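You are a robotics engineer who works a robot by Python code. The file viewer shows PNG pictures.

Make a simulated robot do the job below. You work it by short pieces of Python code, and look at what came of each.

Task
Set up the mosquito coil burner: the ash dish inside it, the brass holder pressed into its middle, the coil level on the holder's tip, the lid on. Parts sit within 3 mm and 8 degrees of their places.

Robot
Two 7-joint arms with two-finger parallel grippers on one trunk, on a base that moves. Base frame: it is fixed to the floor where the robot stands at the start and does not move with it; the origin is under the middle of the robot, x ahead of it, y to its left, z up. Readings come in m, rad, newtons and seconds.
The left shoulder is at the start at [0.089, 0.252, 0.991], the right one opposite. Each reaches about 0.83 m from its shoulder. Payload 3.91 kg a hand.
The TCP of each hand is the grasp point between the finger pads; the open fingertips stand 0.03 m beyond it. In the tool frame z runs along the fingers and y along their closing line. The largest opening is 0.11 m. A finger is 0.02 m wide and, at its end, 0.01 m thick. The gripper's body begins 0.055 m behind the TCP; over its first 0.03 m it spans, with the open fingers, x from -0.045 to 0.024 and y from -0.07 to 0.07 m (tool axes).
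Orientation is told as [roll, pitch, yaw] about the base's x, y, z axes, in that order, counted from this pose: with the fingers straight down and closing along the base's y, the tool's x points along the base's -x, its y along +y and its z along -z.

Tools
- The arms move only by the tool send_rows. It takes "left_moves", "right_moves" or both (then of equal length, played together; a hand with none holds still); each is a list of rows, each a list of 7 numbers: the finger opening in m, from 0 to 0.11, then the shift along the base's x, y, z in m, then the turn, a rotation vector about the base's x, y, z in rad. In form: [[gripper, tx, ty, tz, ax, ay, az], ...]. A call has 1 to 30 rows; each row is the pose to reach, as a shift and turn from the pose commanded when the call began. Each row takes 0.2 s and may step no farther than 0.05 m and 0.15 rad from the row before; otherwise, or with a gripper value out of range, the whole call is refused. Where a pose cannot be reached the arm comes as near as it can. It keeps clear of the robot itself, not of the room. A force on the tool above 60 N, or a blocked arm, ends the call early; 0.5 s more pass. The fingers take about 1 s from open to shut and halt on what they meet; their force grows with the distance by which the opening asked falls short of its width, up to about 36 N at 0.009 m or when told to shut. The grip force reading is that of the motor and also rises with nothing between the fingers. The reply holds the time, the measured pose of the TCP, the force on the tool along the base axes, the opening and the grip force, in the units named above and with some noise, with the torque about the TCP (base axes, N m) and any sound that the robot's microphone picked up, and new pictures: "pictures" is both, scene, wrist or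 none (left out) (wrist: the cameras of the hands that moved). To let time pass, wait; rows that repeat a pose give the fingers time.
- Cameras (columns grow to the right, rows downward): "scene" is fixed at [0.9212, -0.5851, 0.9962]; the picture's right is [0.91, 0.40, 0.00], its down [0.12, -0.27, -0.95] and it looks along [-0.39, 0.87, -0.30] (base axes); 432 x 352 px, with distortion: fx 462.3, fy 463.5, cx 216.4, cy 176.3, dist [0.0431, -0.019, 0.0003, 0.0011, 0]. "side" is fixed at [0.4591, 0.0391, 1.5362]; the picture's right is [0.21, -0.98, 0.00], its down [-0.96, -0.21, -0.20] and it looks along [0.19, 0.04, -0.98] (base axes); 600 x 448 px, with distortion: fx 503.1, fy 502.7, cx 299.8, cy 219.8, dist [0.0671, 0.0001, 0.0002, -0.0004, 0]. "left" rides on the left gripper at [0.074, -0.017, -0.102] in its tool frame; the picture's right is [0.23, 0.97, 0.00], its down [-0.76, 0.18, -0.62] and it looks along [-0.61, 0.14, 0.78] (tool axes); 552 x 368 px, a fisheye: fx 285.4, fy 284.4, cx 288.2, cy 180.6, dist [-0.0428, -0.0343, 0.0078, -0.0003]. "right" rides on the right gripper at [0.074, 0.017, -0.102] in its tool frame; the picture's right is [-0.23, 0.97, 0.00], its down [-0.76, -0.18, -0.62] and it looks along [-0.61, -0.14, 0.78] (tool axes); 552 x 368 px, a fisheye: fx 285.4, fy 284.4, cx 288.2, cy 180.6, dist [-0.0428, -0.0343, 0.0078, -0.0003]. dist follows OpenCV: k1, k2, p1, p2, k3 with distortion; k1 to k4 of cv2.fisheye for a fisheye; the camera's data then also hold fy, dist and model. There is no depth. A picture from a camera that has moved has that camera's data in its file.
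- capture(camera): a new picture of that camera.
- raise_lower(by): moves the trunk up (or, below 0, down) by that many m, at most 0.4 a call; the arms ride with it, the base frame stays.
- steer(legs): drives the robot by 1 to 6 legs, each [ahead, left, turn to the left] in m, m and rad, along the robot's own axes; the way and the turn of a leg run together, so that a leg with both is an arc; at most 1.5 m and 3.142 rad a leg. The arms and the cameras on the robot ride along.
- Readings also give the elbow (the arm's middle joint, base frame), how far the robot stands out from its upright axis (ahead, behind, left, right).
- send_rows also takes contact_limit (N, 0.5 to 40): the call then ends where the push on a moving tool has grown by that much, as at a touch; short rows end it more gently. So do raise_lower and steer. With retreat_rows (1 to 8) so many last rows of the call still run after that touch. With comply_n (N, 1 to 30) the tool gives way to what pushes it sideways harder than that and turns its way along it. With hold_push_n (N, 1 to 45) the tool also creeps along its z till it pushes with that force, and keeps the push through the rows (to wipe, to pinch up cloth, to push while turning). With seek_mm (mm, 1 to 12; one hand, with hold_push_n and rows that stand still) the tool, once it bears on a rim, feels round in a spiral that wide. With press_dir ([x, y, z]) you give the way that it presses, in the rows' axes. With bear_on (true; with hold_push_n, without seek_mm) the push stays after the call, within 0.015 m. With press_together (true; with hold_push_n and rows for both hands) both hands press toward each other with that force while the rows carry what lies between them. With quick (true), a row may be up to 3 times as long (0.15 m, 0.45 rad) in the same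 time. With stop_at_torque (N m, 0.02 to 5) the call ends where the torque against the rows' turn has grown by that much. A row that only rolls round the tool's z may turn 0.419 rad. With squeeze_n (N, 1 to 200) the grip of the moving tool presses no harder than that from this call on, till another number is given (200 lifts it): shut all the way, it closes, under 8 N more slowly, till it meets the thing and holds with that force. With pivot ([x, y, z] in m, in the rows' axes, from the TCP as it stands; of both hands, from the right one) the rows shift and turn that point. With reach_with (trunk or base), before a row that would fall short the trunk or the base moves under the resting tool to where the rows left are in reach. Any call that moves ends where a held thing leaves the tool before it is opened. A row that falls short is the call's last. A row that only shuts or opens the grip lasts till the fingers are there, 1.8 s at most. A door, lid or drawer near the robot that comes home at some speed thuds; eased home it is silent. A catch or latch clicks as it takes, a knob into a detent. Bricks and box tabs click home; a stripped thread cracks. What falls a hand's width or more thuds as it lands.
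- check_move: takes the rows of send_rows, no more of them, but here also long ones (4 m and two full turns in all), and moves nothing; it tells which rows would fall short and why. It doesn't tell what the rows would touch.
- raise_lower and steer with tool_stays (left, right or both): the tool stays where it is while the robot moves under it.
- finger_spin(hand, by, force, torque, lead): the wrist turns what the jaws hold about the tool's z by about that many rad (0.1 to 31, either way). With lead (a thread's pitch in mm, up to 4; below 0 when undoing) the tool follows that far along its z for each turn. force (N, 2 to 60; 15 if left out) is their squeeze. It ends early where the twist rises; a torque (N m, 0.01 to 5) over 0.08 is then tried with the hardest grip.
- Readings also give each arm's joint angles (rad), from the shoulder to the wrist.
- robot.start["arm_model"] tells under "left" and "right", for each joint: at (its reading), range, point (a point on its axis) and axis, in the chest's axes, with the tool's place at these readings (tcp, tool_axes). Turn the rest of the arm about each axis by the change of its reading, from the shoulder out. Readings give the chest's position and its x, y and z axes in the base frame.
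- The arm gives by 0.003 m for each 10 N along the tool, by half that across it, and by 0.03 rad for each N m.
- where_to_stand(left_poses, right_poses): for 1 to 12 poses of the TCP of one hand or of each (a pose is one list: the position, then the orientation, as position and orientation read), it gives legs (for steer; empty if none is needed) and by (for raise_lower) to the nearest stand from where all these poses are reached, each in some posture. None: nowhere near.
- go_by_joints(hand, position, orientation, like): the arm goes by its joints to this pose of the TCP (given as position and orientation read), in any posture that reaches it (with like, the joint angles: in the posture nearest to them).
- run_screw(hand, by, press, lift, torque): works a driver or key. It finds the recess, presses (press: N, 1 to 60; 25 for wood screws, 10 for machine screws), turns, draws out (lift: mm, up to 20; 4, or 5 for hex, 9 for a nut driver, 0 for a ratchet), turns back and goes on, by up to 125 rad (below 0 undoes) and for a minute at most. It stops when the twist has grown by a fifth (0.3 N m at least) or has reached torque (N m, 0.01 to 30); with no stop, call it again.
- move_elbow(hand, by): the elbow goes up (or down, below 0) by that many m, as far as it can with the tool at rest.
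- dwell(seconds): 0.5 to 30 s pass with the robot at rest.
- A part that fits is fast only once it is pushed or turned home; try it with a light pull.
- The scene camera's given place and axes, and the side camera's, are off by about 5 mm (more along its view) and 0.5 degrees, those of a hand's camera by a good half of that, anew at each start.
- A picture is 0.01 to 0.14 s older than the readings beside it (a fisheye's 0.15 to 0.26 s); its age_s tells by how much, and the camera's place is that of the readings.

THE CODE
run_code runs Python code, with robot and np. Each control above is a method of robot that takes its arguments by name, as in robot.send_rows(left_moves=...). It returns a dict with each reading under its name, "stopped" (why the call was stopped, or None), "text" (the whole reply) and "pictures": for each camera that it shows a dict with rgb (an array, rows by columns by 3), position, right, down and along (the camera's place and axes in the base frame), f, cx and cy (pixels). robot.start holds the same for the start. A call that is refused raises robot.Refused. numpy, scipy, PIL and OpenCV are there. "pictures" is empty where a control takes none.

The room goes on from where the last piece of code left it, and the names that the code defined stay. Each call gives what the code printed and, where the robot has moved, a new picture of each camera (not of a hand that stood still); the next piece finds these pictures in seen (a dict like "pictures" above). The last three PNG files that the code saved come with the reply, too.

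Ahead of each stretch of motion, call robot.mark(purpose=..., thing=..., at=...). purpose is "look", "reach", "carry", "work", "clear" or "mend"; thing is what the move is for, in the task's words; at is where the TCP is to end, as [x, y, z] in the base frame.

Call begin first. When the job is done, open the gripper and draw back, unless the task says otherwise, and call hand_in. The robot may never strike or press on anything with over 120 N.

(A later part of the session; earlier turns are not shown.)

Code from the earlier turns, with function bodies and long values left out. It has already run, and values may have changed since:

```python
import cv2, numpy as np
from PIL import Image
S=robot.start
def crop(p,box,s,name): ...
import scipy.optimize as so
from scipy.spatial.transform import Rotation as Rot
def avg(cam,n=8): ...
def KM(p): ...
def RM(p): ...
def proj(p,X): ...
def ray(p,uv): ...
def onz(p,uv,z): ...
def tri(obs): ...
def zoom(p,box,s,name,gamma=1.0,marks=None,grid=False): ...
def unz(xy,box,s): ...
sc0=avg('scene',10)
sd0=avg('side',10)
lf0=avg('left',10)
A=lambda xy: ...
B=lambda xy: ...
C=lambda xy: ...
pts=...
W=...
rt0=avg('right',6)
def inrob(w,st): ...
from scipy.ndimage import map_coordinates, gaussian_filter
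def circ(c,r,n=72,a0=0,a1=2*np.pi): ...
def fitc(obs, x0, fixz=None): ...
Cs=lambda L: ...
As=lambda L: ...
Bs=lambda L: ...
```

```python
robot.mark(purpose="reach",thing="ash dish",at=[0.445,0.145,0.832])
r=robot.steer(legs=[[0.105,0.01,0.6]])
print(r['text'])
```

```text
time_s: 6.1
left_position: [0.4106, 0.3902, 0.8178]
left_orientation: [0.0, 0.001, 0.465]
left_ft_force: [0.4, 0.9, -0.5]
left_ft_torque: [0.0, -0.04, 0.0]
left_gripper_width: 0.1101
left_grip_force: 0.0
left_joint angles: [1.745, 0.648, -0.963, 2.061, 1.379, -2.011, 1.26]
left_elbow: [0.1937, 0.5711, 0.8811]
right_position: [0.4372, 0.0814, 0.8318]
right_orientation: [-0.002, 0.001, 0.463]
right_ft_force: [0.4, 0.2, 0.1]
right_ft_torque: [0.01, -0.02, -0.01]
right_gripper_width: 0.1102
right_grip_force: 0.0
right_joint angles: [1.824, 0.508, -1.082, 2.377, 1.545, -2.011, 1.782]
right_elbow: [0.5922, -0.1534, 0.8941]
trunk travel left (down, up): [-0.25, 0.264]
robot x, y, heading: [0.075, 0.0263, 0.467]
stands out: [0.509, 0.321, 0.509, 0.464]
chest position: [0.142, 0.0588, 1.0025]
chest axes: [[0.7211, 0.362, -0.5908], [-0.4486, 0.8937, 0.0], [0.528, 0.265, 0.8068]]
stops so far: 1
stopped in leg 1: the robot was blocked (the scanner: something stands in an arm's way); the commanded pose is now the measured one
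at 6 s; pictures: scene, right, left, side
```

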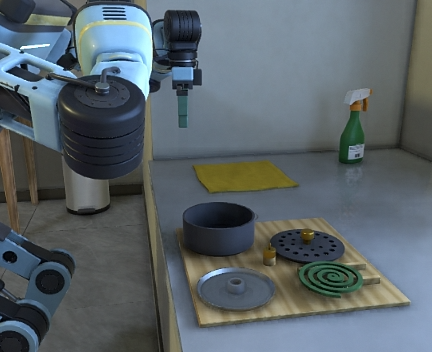

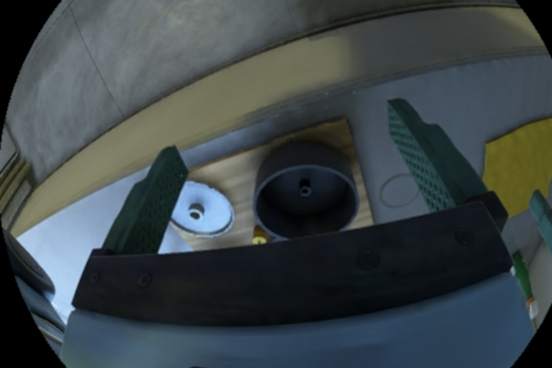

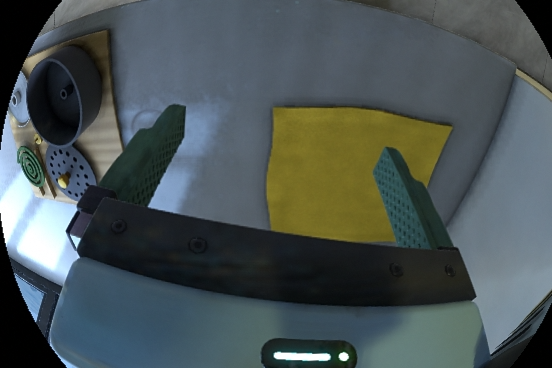

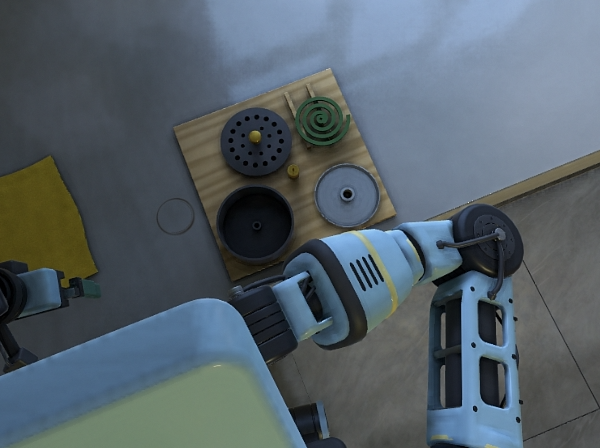

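```python
R1=r
sc1=avg('scene',6); sd1=avg('side',6); rt1=avg('right',10); lf1=avg('left',10)
for yaw in (1.70,1.0,0.463):
  for k,w in W.items():
    for dz in (0,0.09):
        d=np.array(w)+[0,0,dz]-R1['right_position']
        print(yaw,k,dz,robot.check_move(right_moves=[[0.05,*d,0,0,yaw-0.463]])['text'][:220])
zoom(rt1,(150,100,390,270),5,'a.png',.6)
zoom(lf1,(0,0,552,368),2,'b.png',.6)
zoom(sc1,(0,0,432,352),3,'c.png',.6)
```

```text
1.7 dish 0 every row is in reach
1.7 dish 0.09 every row is in reach
1.7 holder 0 every row is in reach
1.7 holder 0.09 every row is in reach
1.7 coil 0 every row is in reach
1.7 coil 0.09 every row is in reach
1.7 lid 0 every row is in reach
1.7 lid 0.09 every row is in reach
1.7 burner 0 every row is in reach
1.7 burner 0.09 every row is in reach
1.0 dish 0 every row is in reach
1.0 dish 0.09 every row is in reach
1.0 holder 0 every row is in reach
1.0 holder 0.09 every row is in reach
1.0 coil 0 every row is in reach
1.0 coil 0.09 every row is in reach
1.0 lid 0 every row is in reach
1.0 lid 0.09 every row is in reach
1.0 burner 0 every row is in reach
1.0 burner 0.09 every row is in reach
0.463 dish 0 every row is in reach
0.463 dish 0.09 every row is in reach
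0.463 holder 0 every row is in reach
0.463 holder 0.09 every row is in reach
0.463 coil 0 every row is in reach
0.463 coil 0.09 every row is in reach
0.463 lid 0 every row is in reach
0.463 lid 0.09 every row is in reach
0.463 burner 0 every row is in reach
0.463 burner 0.09 every row is in reach
at 6 s; pictures: scene, side, a.png, b.png, c.png
```

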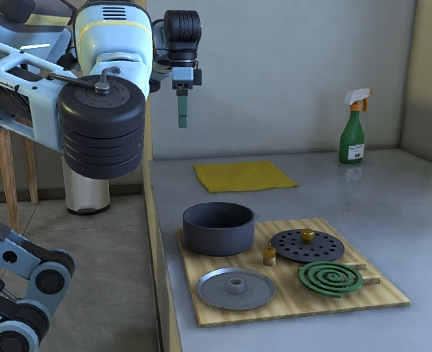

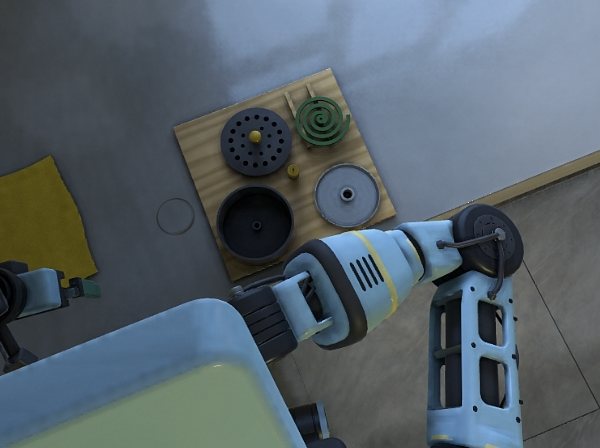

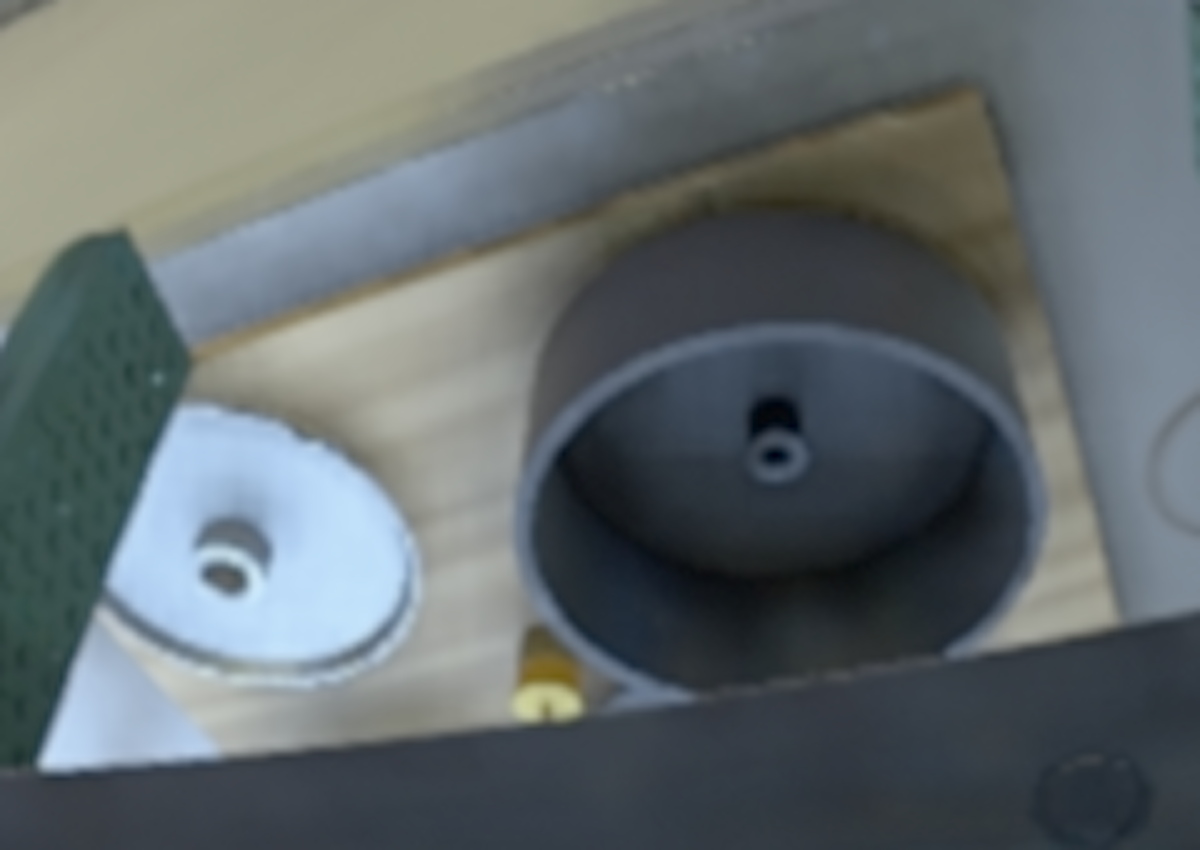

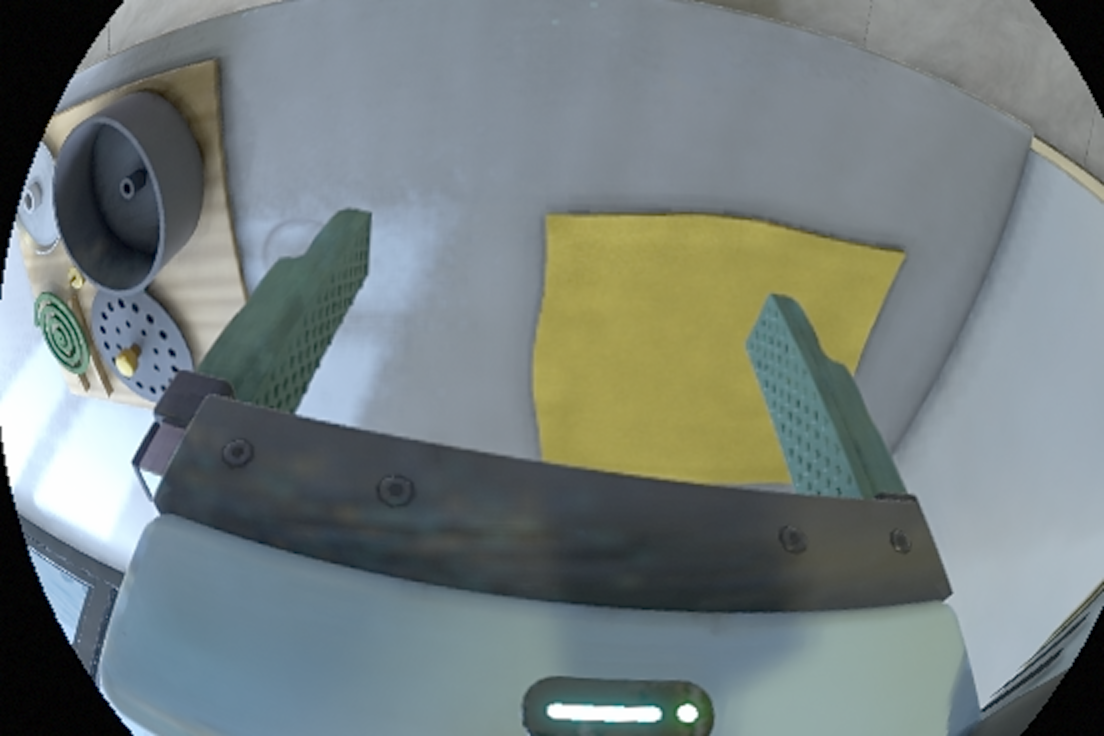

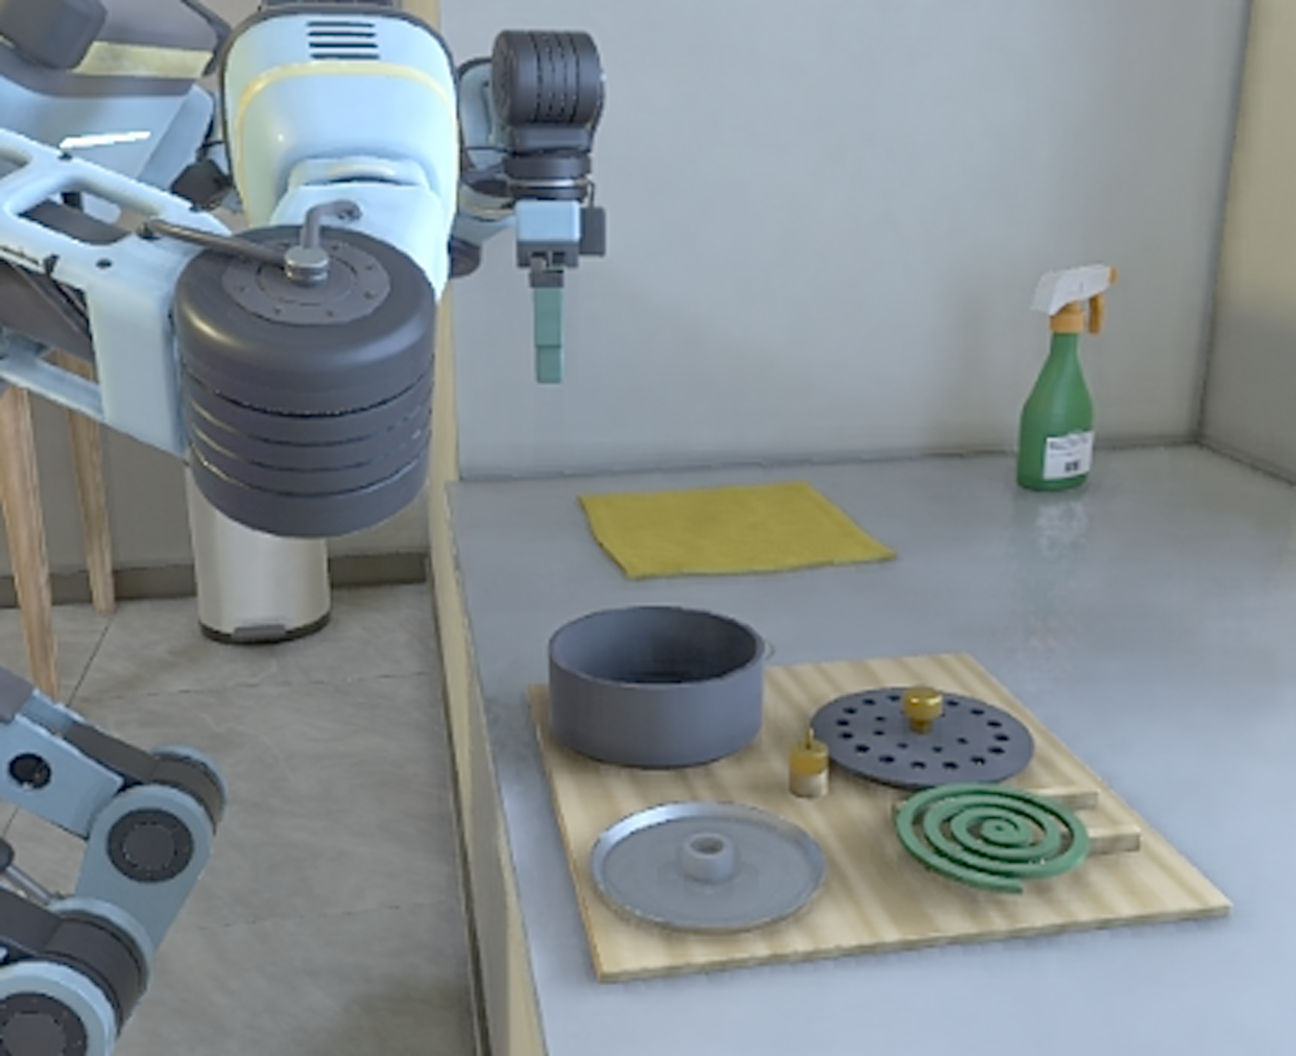

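```python
R0=np.diag([-1.,1,-1])
def Rof(o): return Rot.from_euler('xyz',o).as_matrix()
cmd={'p':np.array(R1['right_position']),'R':Rof(R1['right_orientation']),'g':0.11}
LOG=[]
def mkrows(way,R=None,g=None,step=0.035,rstep=0.11,n=None,ease=True,gfrac=(0,1),rfrac=(0,1),smooth=0.03):
    P=np.array([cmd['p']]+[np.array(w,float) for w in way])
    # round the corners
    pts=[P[0]]
    for i in range(1,len(P)-1):
        a,b,c=P[i-1],P[i],P[i+1]; la=np.linalg.norm(b-a); lc=np.linalg.norm(c-b)
        da=min(smooth,la*.5); dc=min(smooth,lc*.5)
        s=b+(a-b)/la*da; e=b+(c-b)/lc*dc
        for t in np.linspace(0,1,12): pts.append((1-t)**2*s+2*t*(1-t)*b+t*t*e)
    pts.append(P[-1]); pts=np.array(pts)
    L=np.r_[0,np.cumsum(np.linalg.norm(np.diff(pts,axis=0),axis=1))]
    rv=np.zeros(3) if R is None else Rot.from_matrix(R@cmd['R'].T).as_rotvec()
    k=1.35 if ease else 1
    if n is None: n=int(max(2,np.ceil(k*L[-1]/step),np.ceil(k*np.linalg.norm(rv)/rstep/(rfrac[1]-rfrac[0]))))
    g=cmd['g'] if g is None else g; rows=[]
    for i in range(1,n+1):
        t=i/n; s=(0.3*t+0.7*(3*t*t-2*t**3)) if ease else t
        p=np.array([np.interp(s*L[-1],L,pts[:,j]) for j in range(3)]) if L[-1]>1e-9 else P[-1]
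        sg=np.clip((s-gfrac[0])/(gfrac[1]-gfrac[0]),0,1); sr=np.clip((s-rfrac[0])/(rfrac[1]-rfrac[0]),0,1)
        rows.append([float(cmd['g']+(g-cmd['g'])*sg),*(p-cmd['p']).tolist(),*(rv*sr).tolist()])
    return rows
def send(rows,**kw):
    global last
    r=robot.send_rows(right_moves=rows,**kw); last=r
    e=rows[-1]
    if r['stopped'] or 'hold_push_n' in kw or 'comply_n' in kw:
        cmd['p']=np.array(r['right_position']); cmd['R']=Rof(r['right_orientation'])
    else:
        cmd['p']=cmd['p']+e[1:4]; cmd['R']=Rot.from_rotvec(e[4:]).as_matrix()@cmd['R']
    cmd['g']=e[0]; LOG.append(r)
    print('\n'.join(l for l in r['text'].split('\n') if not l.startswith(('left_','stands','chest axes','trunk','robot x'))))
    print('cmd',cmd['p'].round(4),Rot.from_matrix(cmd['R']).as_euler('xyz').round(3))
    return r
YAW=1.70; RY=Rof([0,0,YAW])
tgt=[0.700,0.001,0.735]
rows=mkrows([[0.66,0.012,0.79],tgt],R=RY,g=0.05,smooth=0.08)
print(len(rows),robot.check_move(right_moves=rows)['text'])
robot.mark(purpose="reach",thing="ash dish",at=tgt)
R2=send(rows)
rt2=avg('right',10)
zoom(rt2,(0,0,552,368),2,'a.png',.7)
```

```text
16 every row is in reach
time_s: 9.7
right_position: [0.7004, 0.0014, 0.734]
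right_orientation: [0.004, 0.003, 1.703]
right_ft_force: [-0.5, 0.2, 0.2]
right_ft_torque: [0.0, 0.0, 0.01]
right_gripper_width: 0.0501
right_grip_force: 0.1
right_joint angles: [1.897, 0.908, -1.347, 1.709, 1.388, -1.58, -0.459]
right_elbow: [0.5742, -0.2801, 0.9299]
right joints allow a turn about the tool's z of: [3.491, -2.443]
chest position: [0.142, 0.0588, 1.0027]
stops so far: 1
cmd [0.7   0.001 0.735] [0.  0.  1.7]
at 10 s; pictures: scene, right, side, a.png
```

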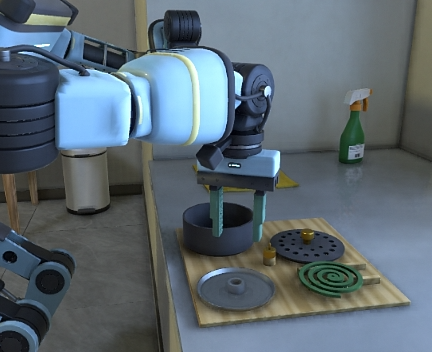

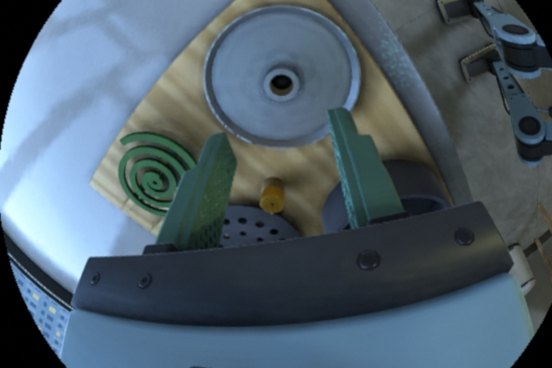

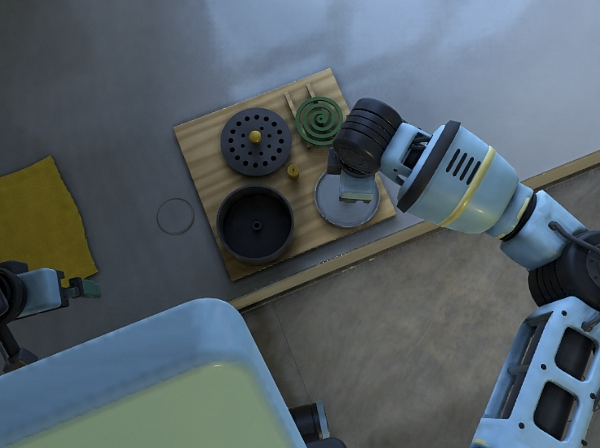

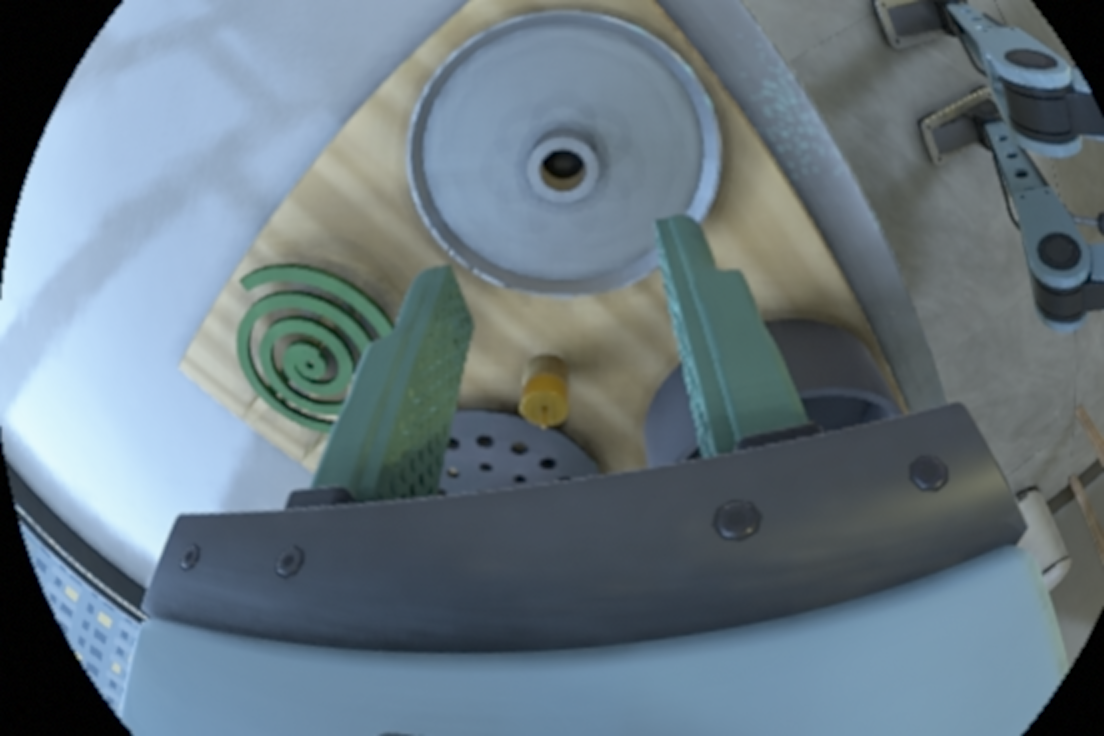

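```python
def avg(cam,n=8):
    acc=None; ps=[]
    for i in range(n):
        r=robot.capture(camera=cam); p=r['pictures'][cam]; ps.append(p)
        acc=p['rgb'].astype(float) if acc is None else acc+p['rgb']
    q=dict(p); q['f32']=acc/n; q['rgb']=np.clip(acc/n+.5,0,255).astype(np.uint8); q['cam']=cam
    q['position']=np.mean([a['position'] for a in ps],0)
    M=np.mean([RM(a) for a in ps],0); U,_,V=np.linalg.svd(M); M=U@V
    q['right'],q['down'],q['along']=M
    q['sd']=(np.std([a['position'] for a in ps],0),np.std([a['along'] for a in ps],0))
    return q
rt2=avg('right',10); sc2=avg('scene',10); sd2=avg('side',8); lf2=avg('left',6)
print(rt2['sd'],rt2['position'],RM(rt2))
for q,c in [(sc0,'scene'),(sc1,'scene'),(sd0,'side'),(sd1,'side'),(lf0,'left'),(lf1,'left'),(rt0,'right'),(rt1,'right')]: q['cam']=c
for q,Rr in [(rt0,S),(rt1,R1),(rt2,R2)]:
    Rt=Rof(Rr['right_orientation'])@R0
    print((Rt.T@(q['position']-Rr['right_position'])).round(4),(RM(q)@Rt).round(4).tolist())
zoom(rt2,(190,0,380,230),5,'a.png',.7)
zoom(sc2,(190,170,310,320),8,'b.png',.7)
zoom(rt2,(80,110,250,260),7,'c.png',.7)
```

```text
(array([0.00000000e+00, 0.00000000e+00, 2.22044605e-16]), array([6.93889390e-18, 0.00000000e+00, 1.11022302e-16])) [ 0.6944 -0.0725  0.8386] [[-0.9955762   0.09380651  0.0053255 ]
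 [ 0.07688005  0.78072923  0.62012203]
 [ 0.05401371  0.61778816 -0.78448729]]
[ 0.0729  0.0162 -0.1028] [[-0.2274, 0.9738, -0.001], [-0.7617, -0.1786, -0.6229], [-0.6067, -0.1409, 0.7824]]
[ 0.073   0.0165 -0.1039] [[-0.2252, 0.9743, -0.002], [-0.7611, -0.1772, -0.624], [-0.6084, -0.139, 0.7815]]
[ 0.0728  0.0161 -0.1043] [[-0.2242, 0.9745, -0.0021], [-0.7619, -0.1766, -0.6231], [-0.6076, -0.1381, 0.7821]]
at 10 s; pictures: a.png, b.png, c.png
```

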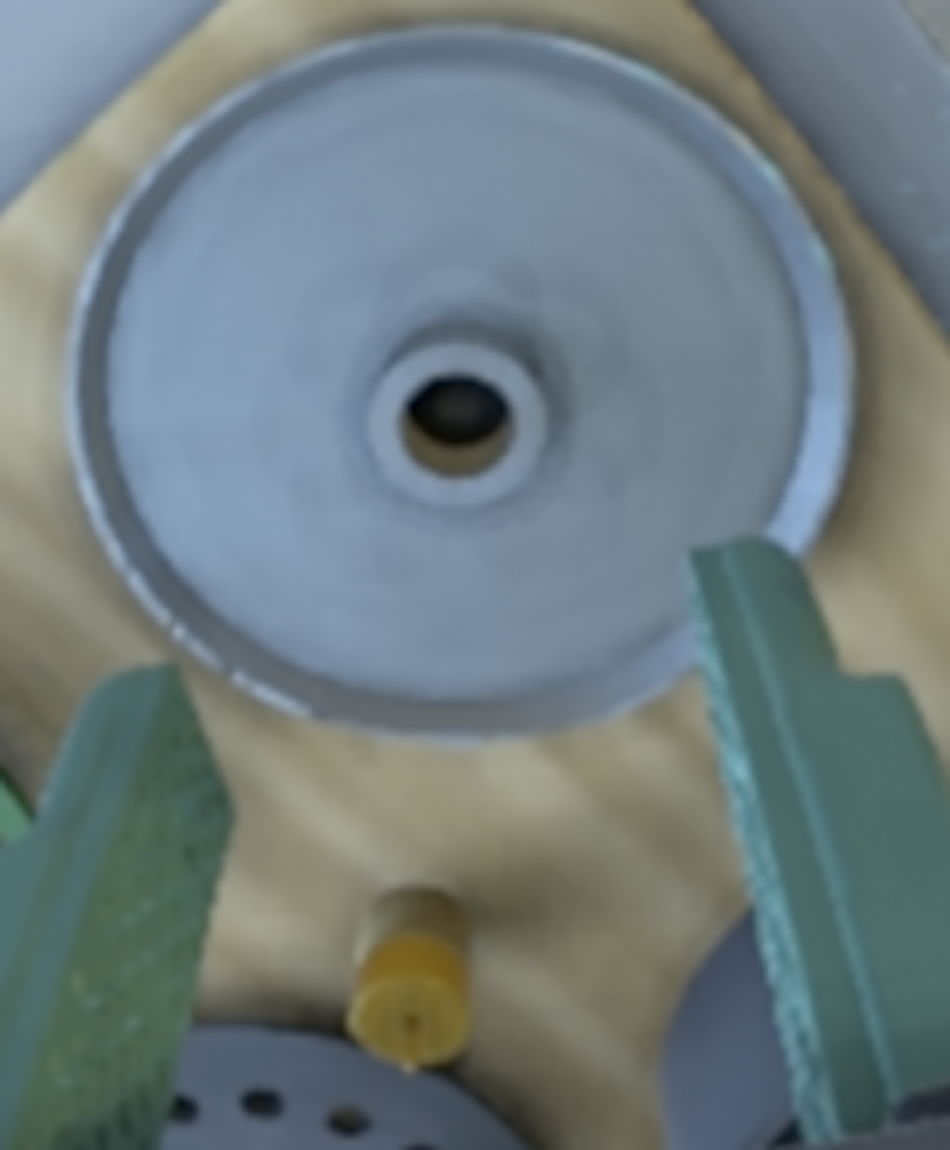

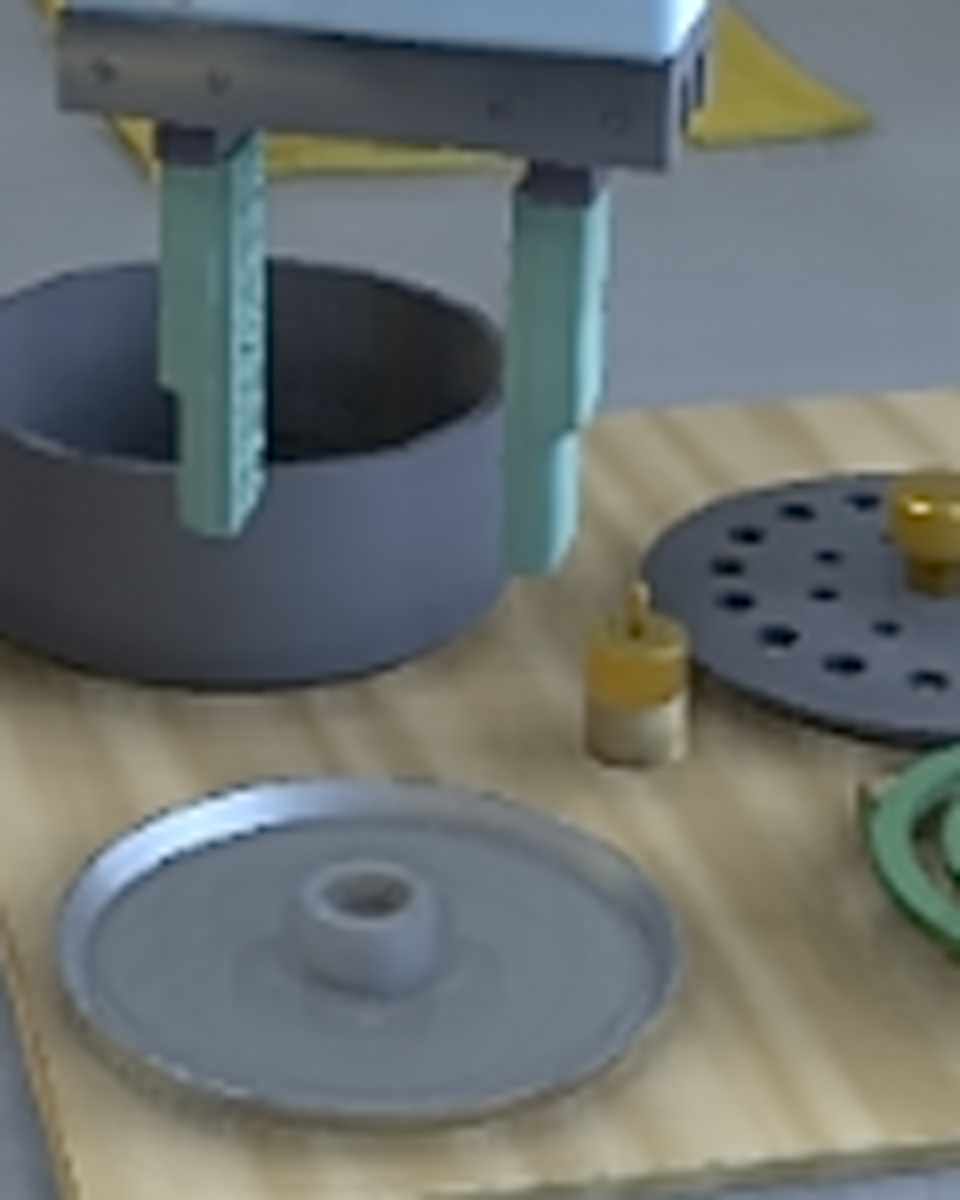

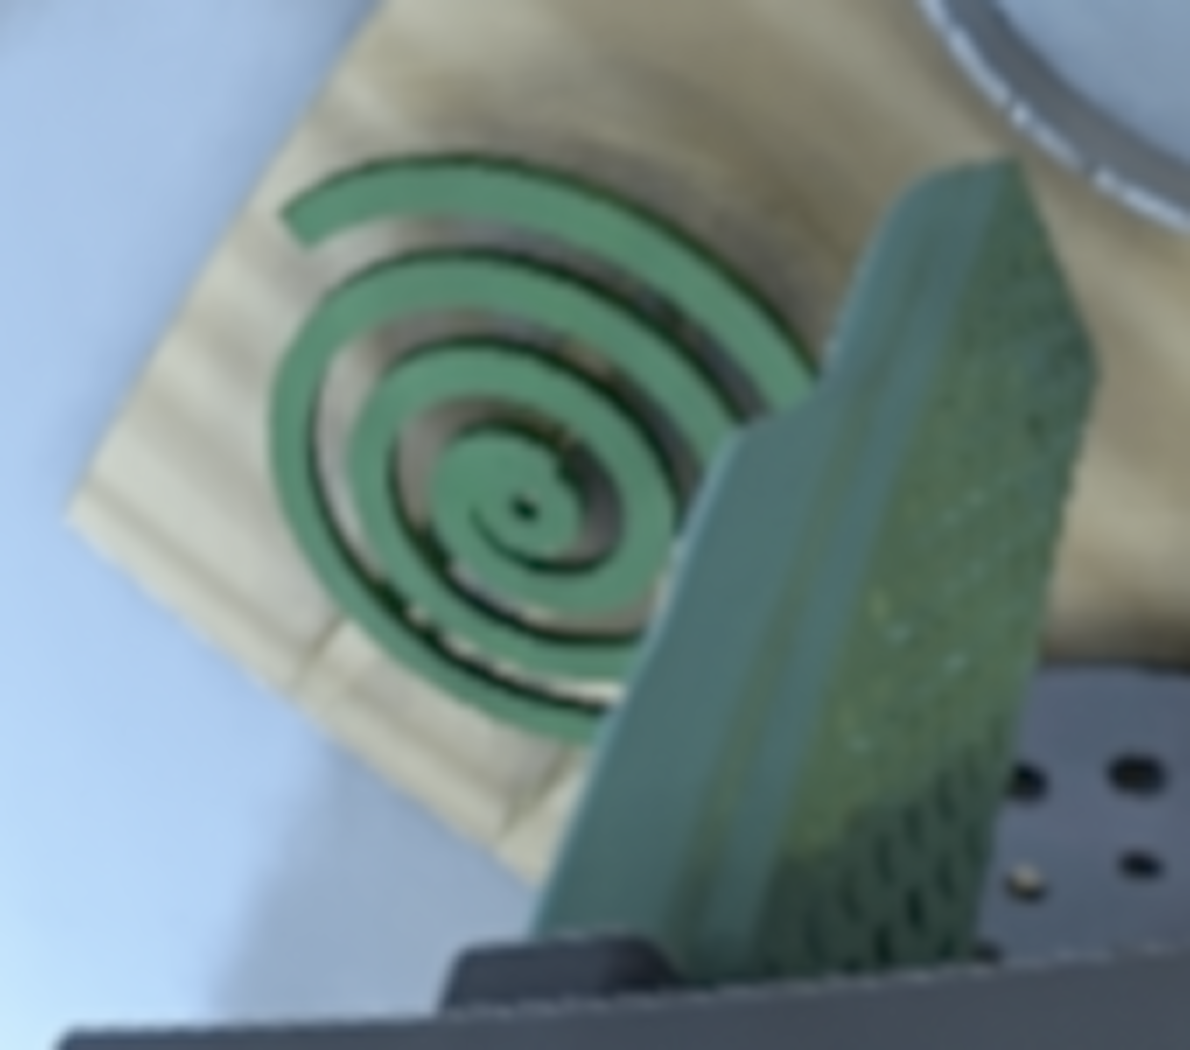

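```python
MP={'right':np.array([0.074,0.017,-0.102]),'left':np.array([0.074,-0.017,-0.102])}
def ortho(M): U,_,V=np.linalg.svd(np.array(M)); return U@V
MR={'right':ortho([[-0.2274,0.9738,0],[-0.7617,-0.1786,-0.6227],[-0.6064,-0.1416,0.7824]]),'left':ortho([[0.2274,0.9738,0],[-0.7617,0.1786,-0.6227],[-0.6064,0.1416,0.7824]])}
VIEW={'sc0':sc0,'sd0':sd0,'lf0':lf0,'lf1':lf1,'rt0':rt0,'rt1':rt1,'rt2':rt2,'sc2':sc2,'sd2':sd2}
PAR={}; PRI={}
def par(n,v,s=None):
    PAR[n]=np.array(v,float).copy()
    PRI[n]=(np.array(v,float).copy(),np.ones(len(v))*np.array(s if s is not None else 1.0))
for c in ('scene','side'): par('m_'+c,np.zeros(6),[.004,.004,.007,.007,.007,.007])
for c in ('left','right'): par('m_'+c,np.zeros(6),[.0025,.0025,.004,.004,.004,.004])
def addview(n,p):
    VIEW[n]=p
    if p['cam'] in MP and 'v_'+n not in PAR: par('v_'+n,np.zeros(6),[.0006]*3+[.0015]*3)
for n,p in list(VIEW.items()): addview(n,p)
def toolpose(n,P=None):
    P=P or PAR; p=VIEW[n]; c=p['cam']
    Rt=ortho(RM(p)).T@MR[c]; t=p['position']-Rt@MP[c]
    v=P['v_'+n]; return t+v[:3],Rot.from_rotvec(v[3:]).as_matrix()@Rt
def cam(n,P=None):
    P=P or PAR; p=VIEW[n]; c=p['cam']; q=dict(p)
    if c in MP:
        t,Rt=toolpose(n,P); M=MR[c]@Rt.T; pos=t+Rt@MP[c]
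    else: M=ortho(RM(p)); pos=p['position']
    m=P['m_'+c]; pos=pos+M.T@m[:3]; M=Rot.from_rotvec(m[3:]).as_matrix()@M
    q['position']=pos; q['right'],q['down'],q['along']=M; return q
OBS=[]  # (kind, view, fn(P)->geometry, uv, sigma, label)
def opt(view,name,uv,s=.4):
    OBS.append(('pt',view,(lambda P,name=name:P[name][:3]),np.array(uv,float),s,name))
def ofn(view,fn,uv,s,label): OBS.append(('pt',view,fn,np.array(uv,float),s,label))
def edge_res(q,g,uv,nrm):
    c,rad=g[:3],g[3]; Rc=g[4] if len(g)>4 else None
    v=nrm@RM(q); o=q['position']
    t=(c[2]-o[2])/v[:,2]; X=o+v*t[:,None]; d=X-c; d[:,2]=0; u=d/np.linalg.norm(d,axis=1)[:,None]
    Y=c+u*rad; a=proj(q,Y); b=proj(q,Y+np.c_[-u[:,1],u[:,0],0*u[:,0]]*1e-4); tt=b-a; tt/=np.linalg.norm(tt,axis=1)[:,None]
    e=uv-a; return tt[:,0]*e[:,1]-tt[:,1]*e[:,0]
def residuals(P,detail=False):
    cams={}; out=[]
    for o in OBS:
        if o[1] not in cams: cams[o[1]]=cam(o[1],P)
        q=cams[o[1]]
        if o[0]=='pt': e=(proj(q,o[2](P))[0]-o[3])
        else: e=edge_res(q,o[2](P),o[3],o[6])
        if detail: print(o[1],o[5],e.round(2) if o[0]=='pt' else ('n',len(e),'mean',e.mean().round(2),'rms',np.sqrt((e**2).mean()).round(2)))
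        out.append(e/o[4])
    for n in P: out.append((P[n]-PRI[n][0])/PRI[n][1])
    return np.concatenate(out)
def solve(free=None):
    names=[n for n in PAR if free is None or n in free]; idx=np.cumsum([0]+[len(PAR[n]) for n in names])
    def un(x):
        P=dict(PAR)
        for i,n in enumerate(names): P[n]=x[idx[i]:idx[i+1]]*1e-3
        return P
    x0=np.concatenate([PAR[n] for n in names])*1e3
    def jac(x):
        f0=residuals(un(x)); J=np.zeros((len(f0),len(x)))
        for i in range(len(x)):
            y=x.copy(); y[i]+=1e-3; J[:,i]=(residuals(un(y))-f0)/1e-3
        return J
    r=so.least_squares(lambda x:residuals(un(x)),x0,jac=jac,loss='soft_l1',f_scale=2,max_nfev=12,xtol=1e-7,ftol=1e-5)
    PAR.update({k:v.copy() for k,v in un(r.x).items()})
    cov=np.linalg.inv(r.jac.T@r.jac); sd=np.sqrt(np.diag(cov))
    return {n:sd[idx[i]:idx[i+1]] for i,n in enumerate(names)}
def show(sd,names=None):
    for n in names or sd: print(n,(PAR[n]*1e3).round(1),'+-',sd[n].round(1))
for k,o in pts.items():
    par(k,tri(o)[0])
    for p,uv in o: opt([n for n in VIEW if VIEW[n] is p][0],k,uv,0.8 if 'corner' in k or 'rail' in k or 'end' in k else 0.4)
D=lambda xy: unz(xy,(190,0),5); E=lambda xy: unz(xy,(190,170),8); F=lambda xy: unz(xy,(80,110),7); G=lambda xy: unz(xy,(150,100),5)
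opt('rt2','dishhub',D((458,424))); opt('rt2','holdertop',D((411,1016))); opt('rt2','coilhole',F((525,509))); opt('rt2','coilend',F((295,230)),1); opt('rt2','cornerFR',F((65,515)),1)
opt('rt1','socket',G((777,455))); opt('rt1','dishhub',G((225,577)),.7); opt('rt1','holdertop',G((548,701)),.6); opt('rt1','cornerNL',G((978,90)),1)
opt('lf1','socket',unz((128,187),(0,0),2),.7); opt('lf1','cornerNL',unz((217,60),(0,0),2),1)
par('fing',[0.01,0.03,0.0],[.0005,.0005,.0003])
def tp(vn,sx,sy,w):
    def fn(P):
        t,Rt=toolpose(vn,P); return t+Rt@np.array([sx*P['fing'][0],sy*(w/2+P['fing'][2]),P['fing'][1]])
    return fn
ofn('rt2',tp('rt2',1,-1,.05),D((176,663)),.7,'f+-'); ofn('rt2',tp('rt2',-1,-1,.05),D((234,808)),1,'f--'); ofn('rt2',tp('rt2',1,1,.05),D((689,549)),.7,'f++')
ofn('sc2',tp('rt2',1,1,.05),E((235,538)),.6,'f++'); ofn('sc2',tp('rt2',1,-1,.05),E((503,571)),.6,'f+-')
ofn('rt1',tp('rt1',1,-1,.11),G((126,230)),.7,'f+-'); ofn('rt1',tp('rt1',-1,-1,.11),G((191,358)),1,'f--'); ofn('rt1',tp('rt1',1,1,.11),unz((776,200),(0,0),2),1,'f++')
sd=solve(); show(sd); _=residuals(PAR,True)
print(toolpose('rt2'))
```

```text
m_scene [ 3.2 -0.3 -2.1  0.2 -2.6  2.6] +- [2.7 2.9 4.3 4.1 3.6 4.5]
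m_side [ 0.8  1.7  2.3  3.1 -0.9 -0.7] +- [3.4 3.4 4.2 3.7 3.7 3.8]
m_left [ 1.2  1.  -3.3 -0.2  0.1  0.3] +- [1.5 1.6 2.5 3.6 3.6 3.2]
m_right [ 4.6 -0.1  8.8  1.3 -1.4  0.2] +- [0.5 0.8 1.3 3.2 3.1 2.9]
v_lf0 [ 0.1  0.5  0.   0.5 -0.1  0.3] +- [0.6 0.6 0.6 1.5 1.5 1.5]
v_lf1 [-0.1 -0.5  0.3 -0.8 -0.1 -0.3] +- [0.6 0.7 0.6 1.6 1.5 1.5]
v_rt0 [-0. -0.  0.  0. -0. -0.] +- [0.6 0.6 0.6 1.5 1.5 1.5]
v_rt1 [-0.  -0.   0.1 -0.4 -0.2  0.2] +- [0.6 0.6 0.6 1.5 1.5 1.5]
v_rt2 [-0.7  0.5  0.8  0.5  0.2  0.1] +- [0.7 0.6 0.7 1.5 1.5 1.5]
dishhub [699.5   1.1 634.5] +- [0.8 0.8 1.5]
holdertop [719.2 107.2 644.1] +- [0.9 1.  1.7]
knobtop [764.7 189.3 653.7] +- [1.2 1.4 1.9]
coilhole [831.2  78.8 635.7] +- [1.2 1.1 1.8]
coilend [850.9  30.7 634.2] +- [1.4 1.3 2. ]
rail1 [871.2 155.8 630.1] +- [1.7 2.1 2.5]
rail2 [897.1 118.2 630. ] +- [1.7 2.  2.5]
cornerFR [944.6  83.6 617.7] +- [1.9 1.7 2.4]
cornerNR [684.9 -95.6 617.8] +- [1.4 1.7 2.1]
cornerNL [498.7 173.6 615.6] +- [1.2 1.2 2.4]
cornerFL [759.8 350.1 620.6] +- [1.8 2.7 3.2]
socket [606.9 150.5 636.3] +- [1.6 1.  2.5]
fing [ 9.2 28.8  0.7] +- [0.3 0.9 0.3]
sc0 dishhub [-0.15  0.14]
sd0 dishhub [ 0.04 -0.32]
sc0 holdertop [0.06 0.83]
sd0 holdertop [0.29 0.13]
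sc0 knobtop [-0.09 -0.06]
sd0 knobtop [-0.01 -0.07]
sc0 coilhole [ 0.06 -0.14]
sd0 coilhole [0.02 0.25]
sc0 coilend [-0.11 -0.37]
sd0 coilend [-0.19  0.09]
sc0 rail1 [ 0.06 -0.31]
sd0 rail1 [-0.07  0.2 ]
sc0 rail2 [ 0.26 -0.39]
sd0 rail2 [-0.04  0.47]
sc0 cornerFR [ 0.34 -0.52]
sd0 cornerFR [-0.21  0.9 ]
sc0 cornerNR [ 0.18 -0.36]
sd0 cornerNR [0.29 0.28]
sc0 cornerNL [-0.48  0.41]
sd0 cornerNL [-0.9  -0.37]
lf0 cornerNL [0.29 0.42]
sc0 cornerFL [ 0.47 -0.48]
sd0 cornerFL [-0.09  0.64]
sd0 socket [-0.02 -0.63]
lf0 socket [0.15 0.02]
rt2 dishhub [ 0.12 -0.01]
rt2 holdertop [0.2  0.34]
rt2 coilhole [-0.11  0.01]
rt2 coilend [-0.16 -0.18]
rt2 cornerFR [-0.34 -0.15]
rt1 socket [-0.06 -0.45]
rt1 dishhub [0.24 0.88]
rt1 holdertop [-0.07  0.87]
rt1 cornerNL [ 0.34 -0.2 ]
lf1 socket [-0.35 -0.06]
lf1 cornerNL [-2.58 -1.21]
rt2 f+- [ 0.16 -0.52]
rt2 f-- [ 0.2  -0.29]
rt2 f++ [-0.45  0.43]
sc2 f++ [-0.35 -0.1 ]
sc2 f+- [0.27 0.23]
rt1 f+- [ 0.01 -0.74]
rt1 f-- [0.41 0.28]
rt1 f++ [-1.07  0.31]
(array([0.69995655, 0.00336493, 0.7371601 ]), array([[ 0.13541689, -0.99077271, -0.00563047],
       [-0.99078751, -0.13540569, -0.00232743],
       [ 0.00154356,  0.00589377, -0.99998144]]))
at 10 s; pictures: none, as the robot has not moved
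```

```python
def norml(p,uv):
    uv=np.array(uv,float).reshape(-1,1,2)
    n=(cv2.fisheye.undistortPoints(uv,KM(p),np.array(p['dist'])) if p['model']=='fisheye' else cv2.undistortPoints(uv,KM(p),np.array(p['dist']))).reshape(-1,2)
    return np.c_[n,np.ones(len(n))]
def findedge(vn,g,arcs=((0,360),),n=48,w=2.0,pol=0,chan=None,thr=1.5):
    q=cam(vn); im=VIEW[vn]['f32']; im=np.sqrt(np.maximum(im,0)/255)*255
    im=im.mean(2) if chan is None else im@np.array(chan,float)
    ang=np.concatenate([np.arange(a,b,360/n) for a,b in arcs]); t=np.radians(ang); u=np.c_[np.cos(t),np.sin(t),0*t]
    c=np.array(g[:3]); Y=c+u*g[3]; a=proj(q,Y); tt=proj(q,Y+np.c_[-u[:,1],u[:,0],0*t]*1e-4)-a; tt/=np.linalg.norm(tt,axis=1)[:,None]
    nn=np.c_[-tt[:,1],tt[:,0]]; s=np.sign(((proj(q,Y+u*1e-4)-a)*nn).sum(1)); nn*=s[:,None]
    ss=np.arange(-w-.5,w+.51,.1); out=[]
    for i in range(len(a)):
        pr=0
        for k in (-.7,0,.7):
            xy=a[i]+ss[:,None]*nn[i]+k*tt[i]; pr=pr+map_coordinates(im,[xy[:,1],xy[:,0]],order=3,prefilter=False,mode='nearest')/3
        gr=(pr[10:]-pr[:-10]); sv=ss[5:-5]
        gr=np.abs(gr) if pol==0 else gr*pol
        j=np.argmax(gr)
        if 0<j<len(gr)-1 and gr[j]>thr: out.append(a[i]+sv[j]*nn[i])
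    return np.array(out)
def oedge(vn,label,fn,s=.6,**kw):
    global OBS
    OBS=[o for o in OBS if not(o[1]==vn and o[5]==label)]
    uv=findedge(vn,fn(PAR),**kw)
    if len(uv): OBS.append(('ed',vn,fn,uv,s,label,norml(VIEW[vn],uv)))
    return uv
def overlay(vn,box,s,name,geoms=(),gamma=.7,pts=()):
    a=zoom(VIEW[vn],box,s,None,gamma); q=cam(vn); T=lambda uv:(np.atleast_2d(uv)-box[:2]+.5)*s-.5
    for g in geoms:
        for x,y in T(proj(q,circ(g[:3],g[3],60))): cv2.circle(a,(int(round(x)),int(round(y))),1,(255,0,0),-1)
    for X in pts:
        for x,y in T(proj(q,X)): cv2.circle(a,(int(round(x)),int(round(y))),2,(255,0,255),-1)
    for o in OBS:
        if o[1]==vn:
            for x,y in T(o[3]): cv2.circle(a,(int(round(x)),int(round(y))),1,(0,255,255),-1)
    if name: Image.fromarray(a).save(name)
    return a
# dish: dz of rim below hub top, r rim, r hub outer, r hub inner, dz floor, r floor
par('dishg',[-0.008,0.0613,0.013,0.008,-0.015,0.056],.005)
par('burng',[0.031,0.0675,0.064,0.0075,0.0042,-0.014,0.064],.006)
def gd(nm,iz,ir): return lambda P:[P[nm][0],P[nm][1],P[nm][2]+(P['dishg'][iz] if iz is not None else 0),P['dishg'][ir]]
def gb(iz,ir,nm='socket'): return lambda P:[P[nm][0],P[nm][1],P[nm][2]+(P['burng'][iz] if iz is not None else 0),P['burng'][ir]]
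DG=lambda nm:[gd(nm,0,1)(PAR),gd(nm,None,2)(PAR),gd(nm,None,3)(PAR),gd(nm,4,5)(PAR)]
BG=lambda nm='socket':[gb(0,1,nm)(PAR),gb(0,2,nm)(PAR),gb(None,3,nm)(PAR),gb(None,4,nm)(PAR),gb(5,6,nm)(PAR)]
overlay('rt2',(190,0,380,160),6,'a.png',DG('dishhub'))
overlay('sc0',(175,195,295,315),9,'b.png',DG('dishhub')+BG())
a=overlay('lf0',(175,105,305,235),5,None,BG()); b=overlay('rt1',(240,125,370,255),5,None,BG())
c=overlay('sd0',(200,165,330,295),5,None,BG()); d=overlay('lf1',(0,30,130,160),5,None,BG())
Image.fromarray(np.vstack([np.hstack([a,b]),np.hstack([c,d])])).save('c.png')
```

```text
at 10 s; pictures: a.png, b.png, c.png
```

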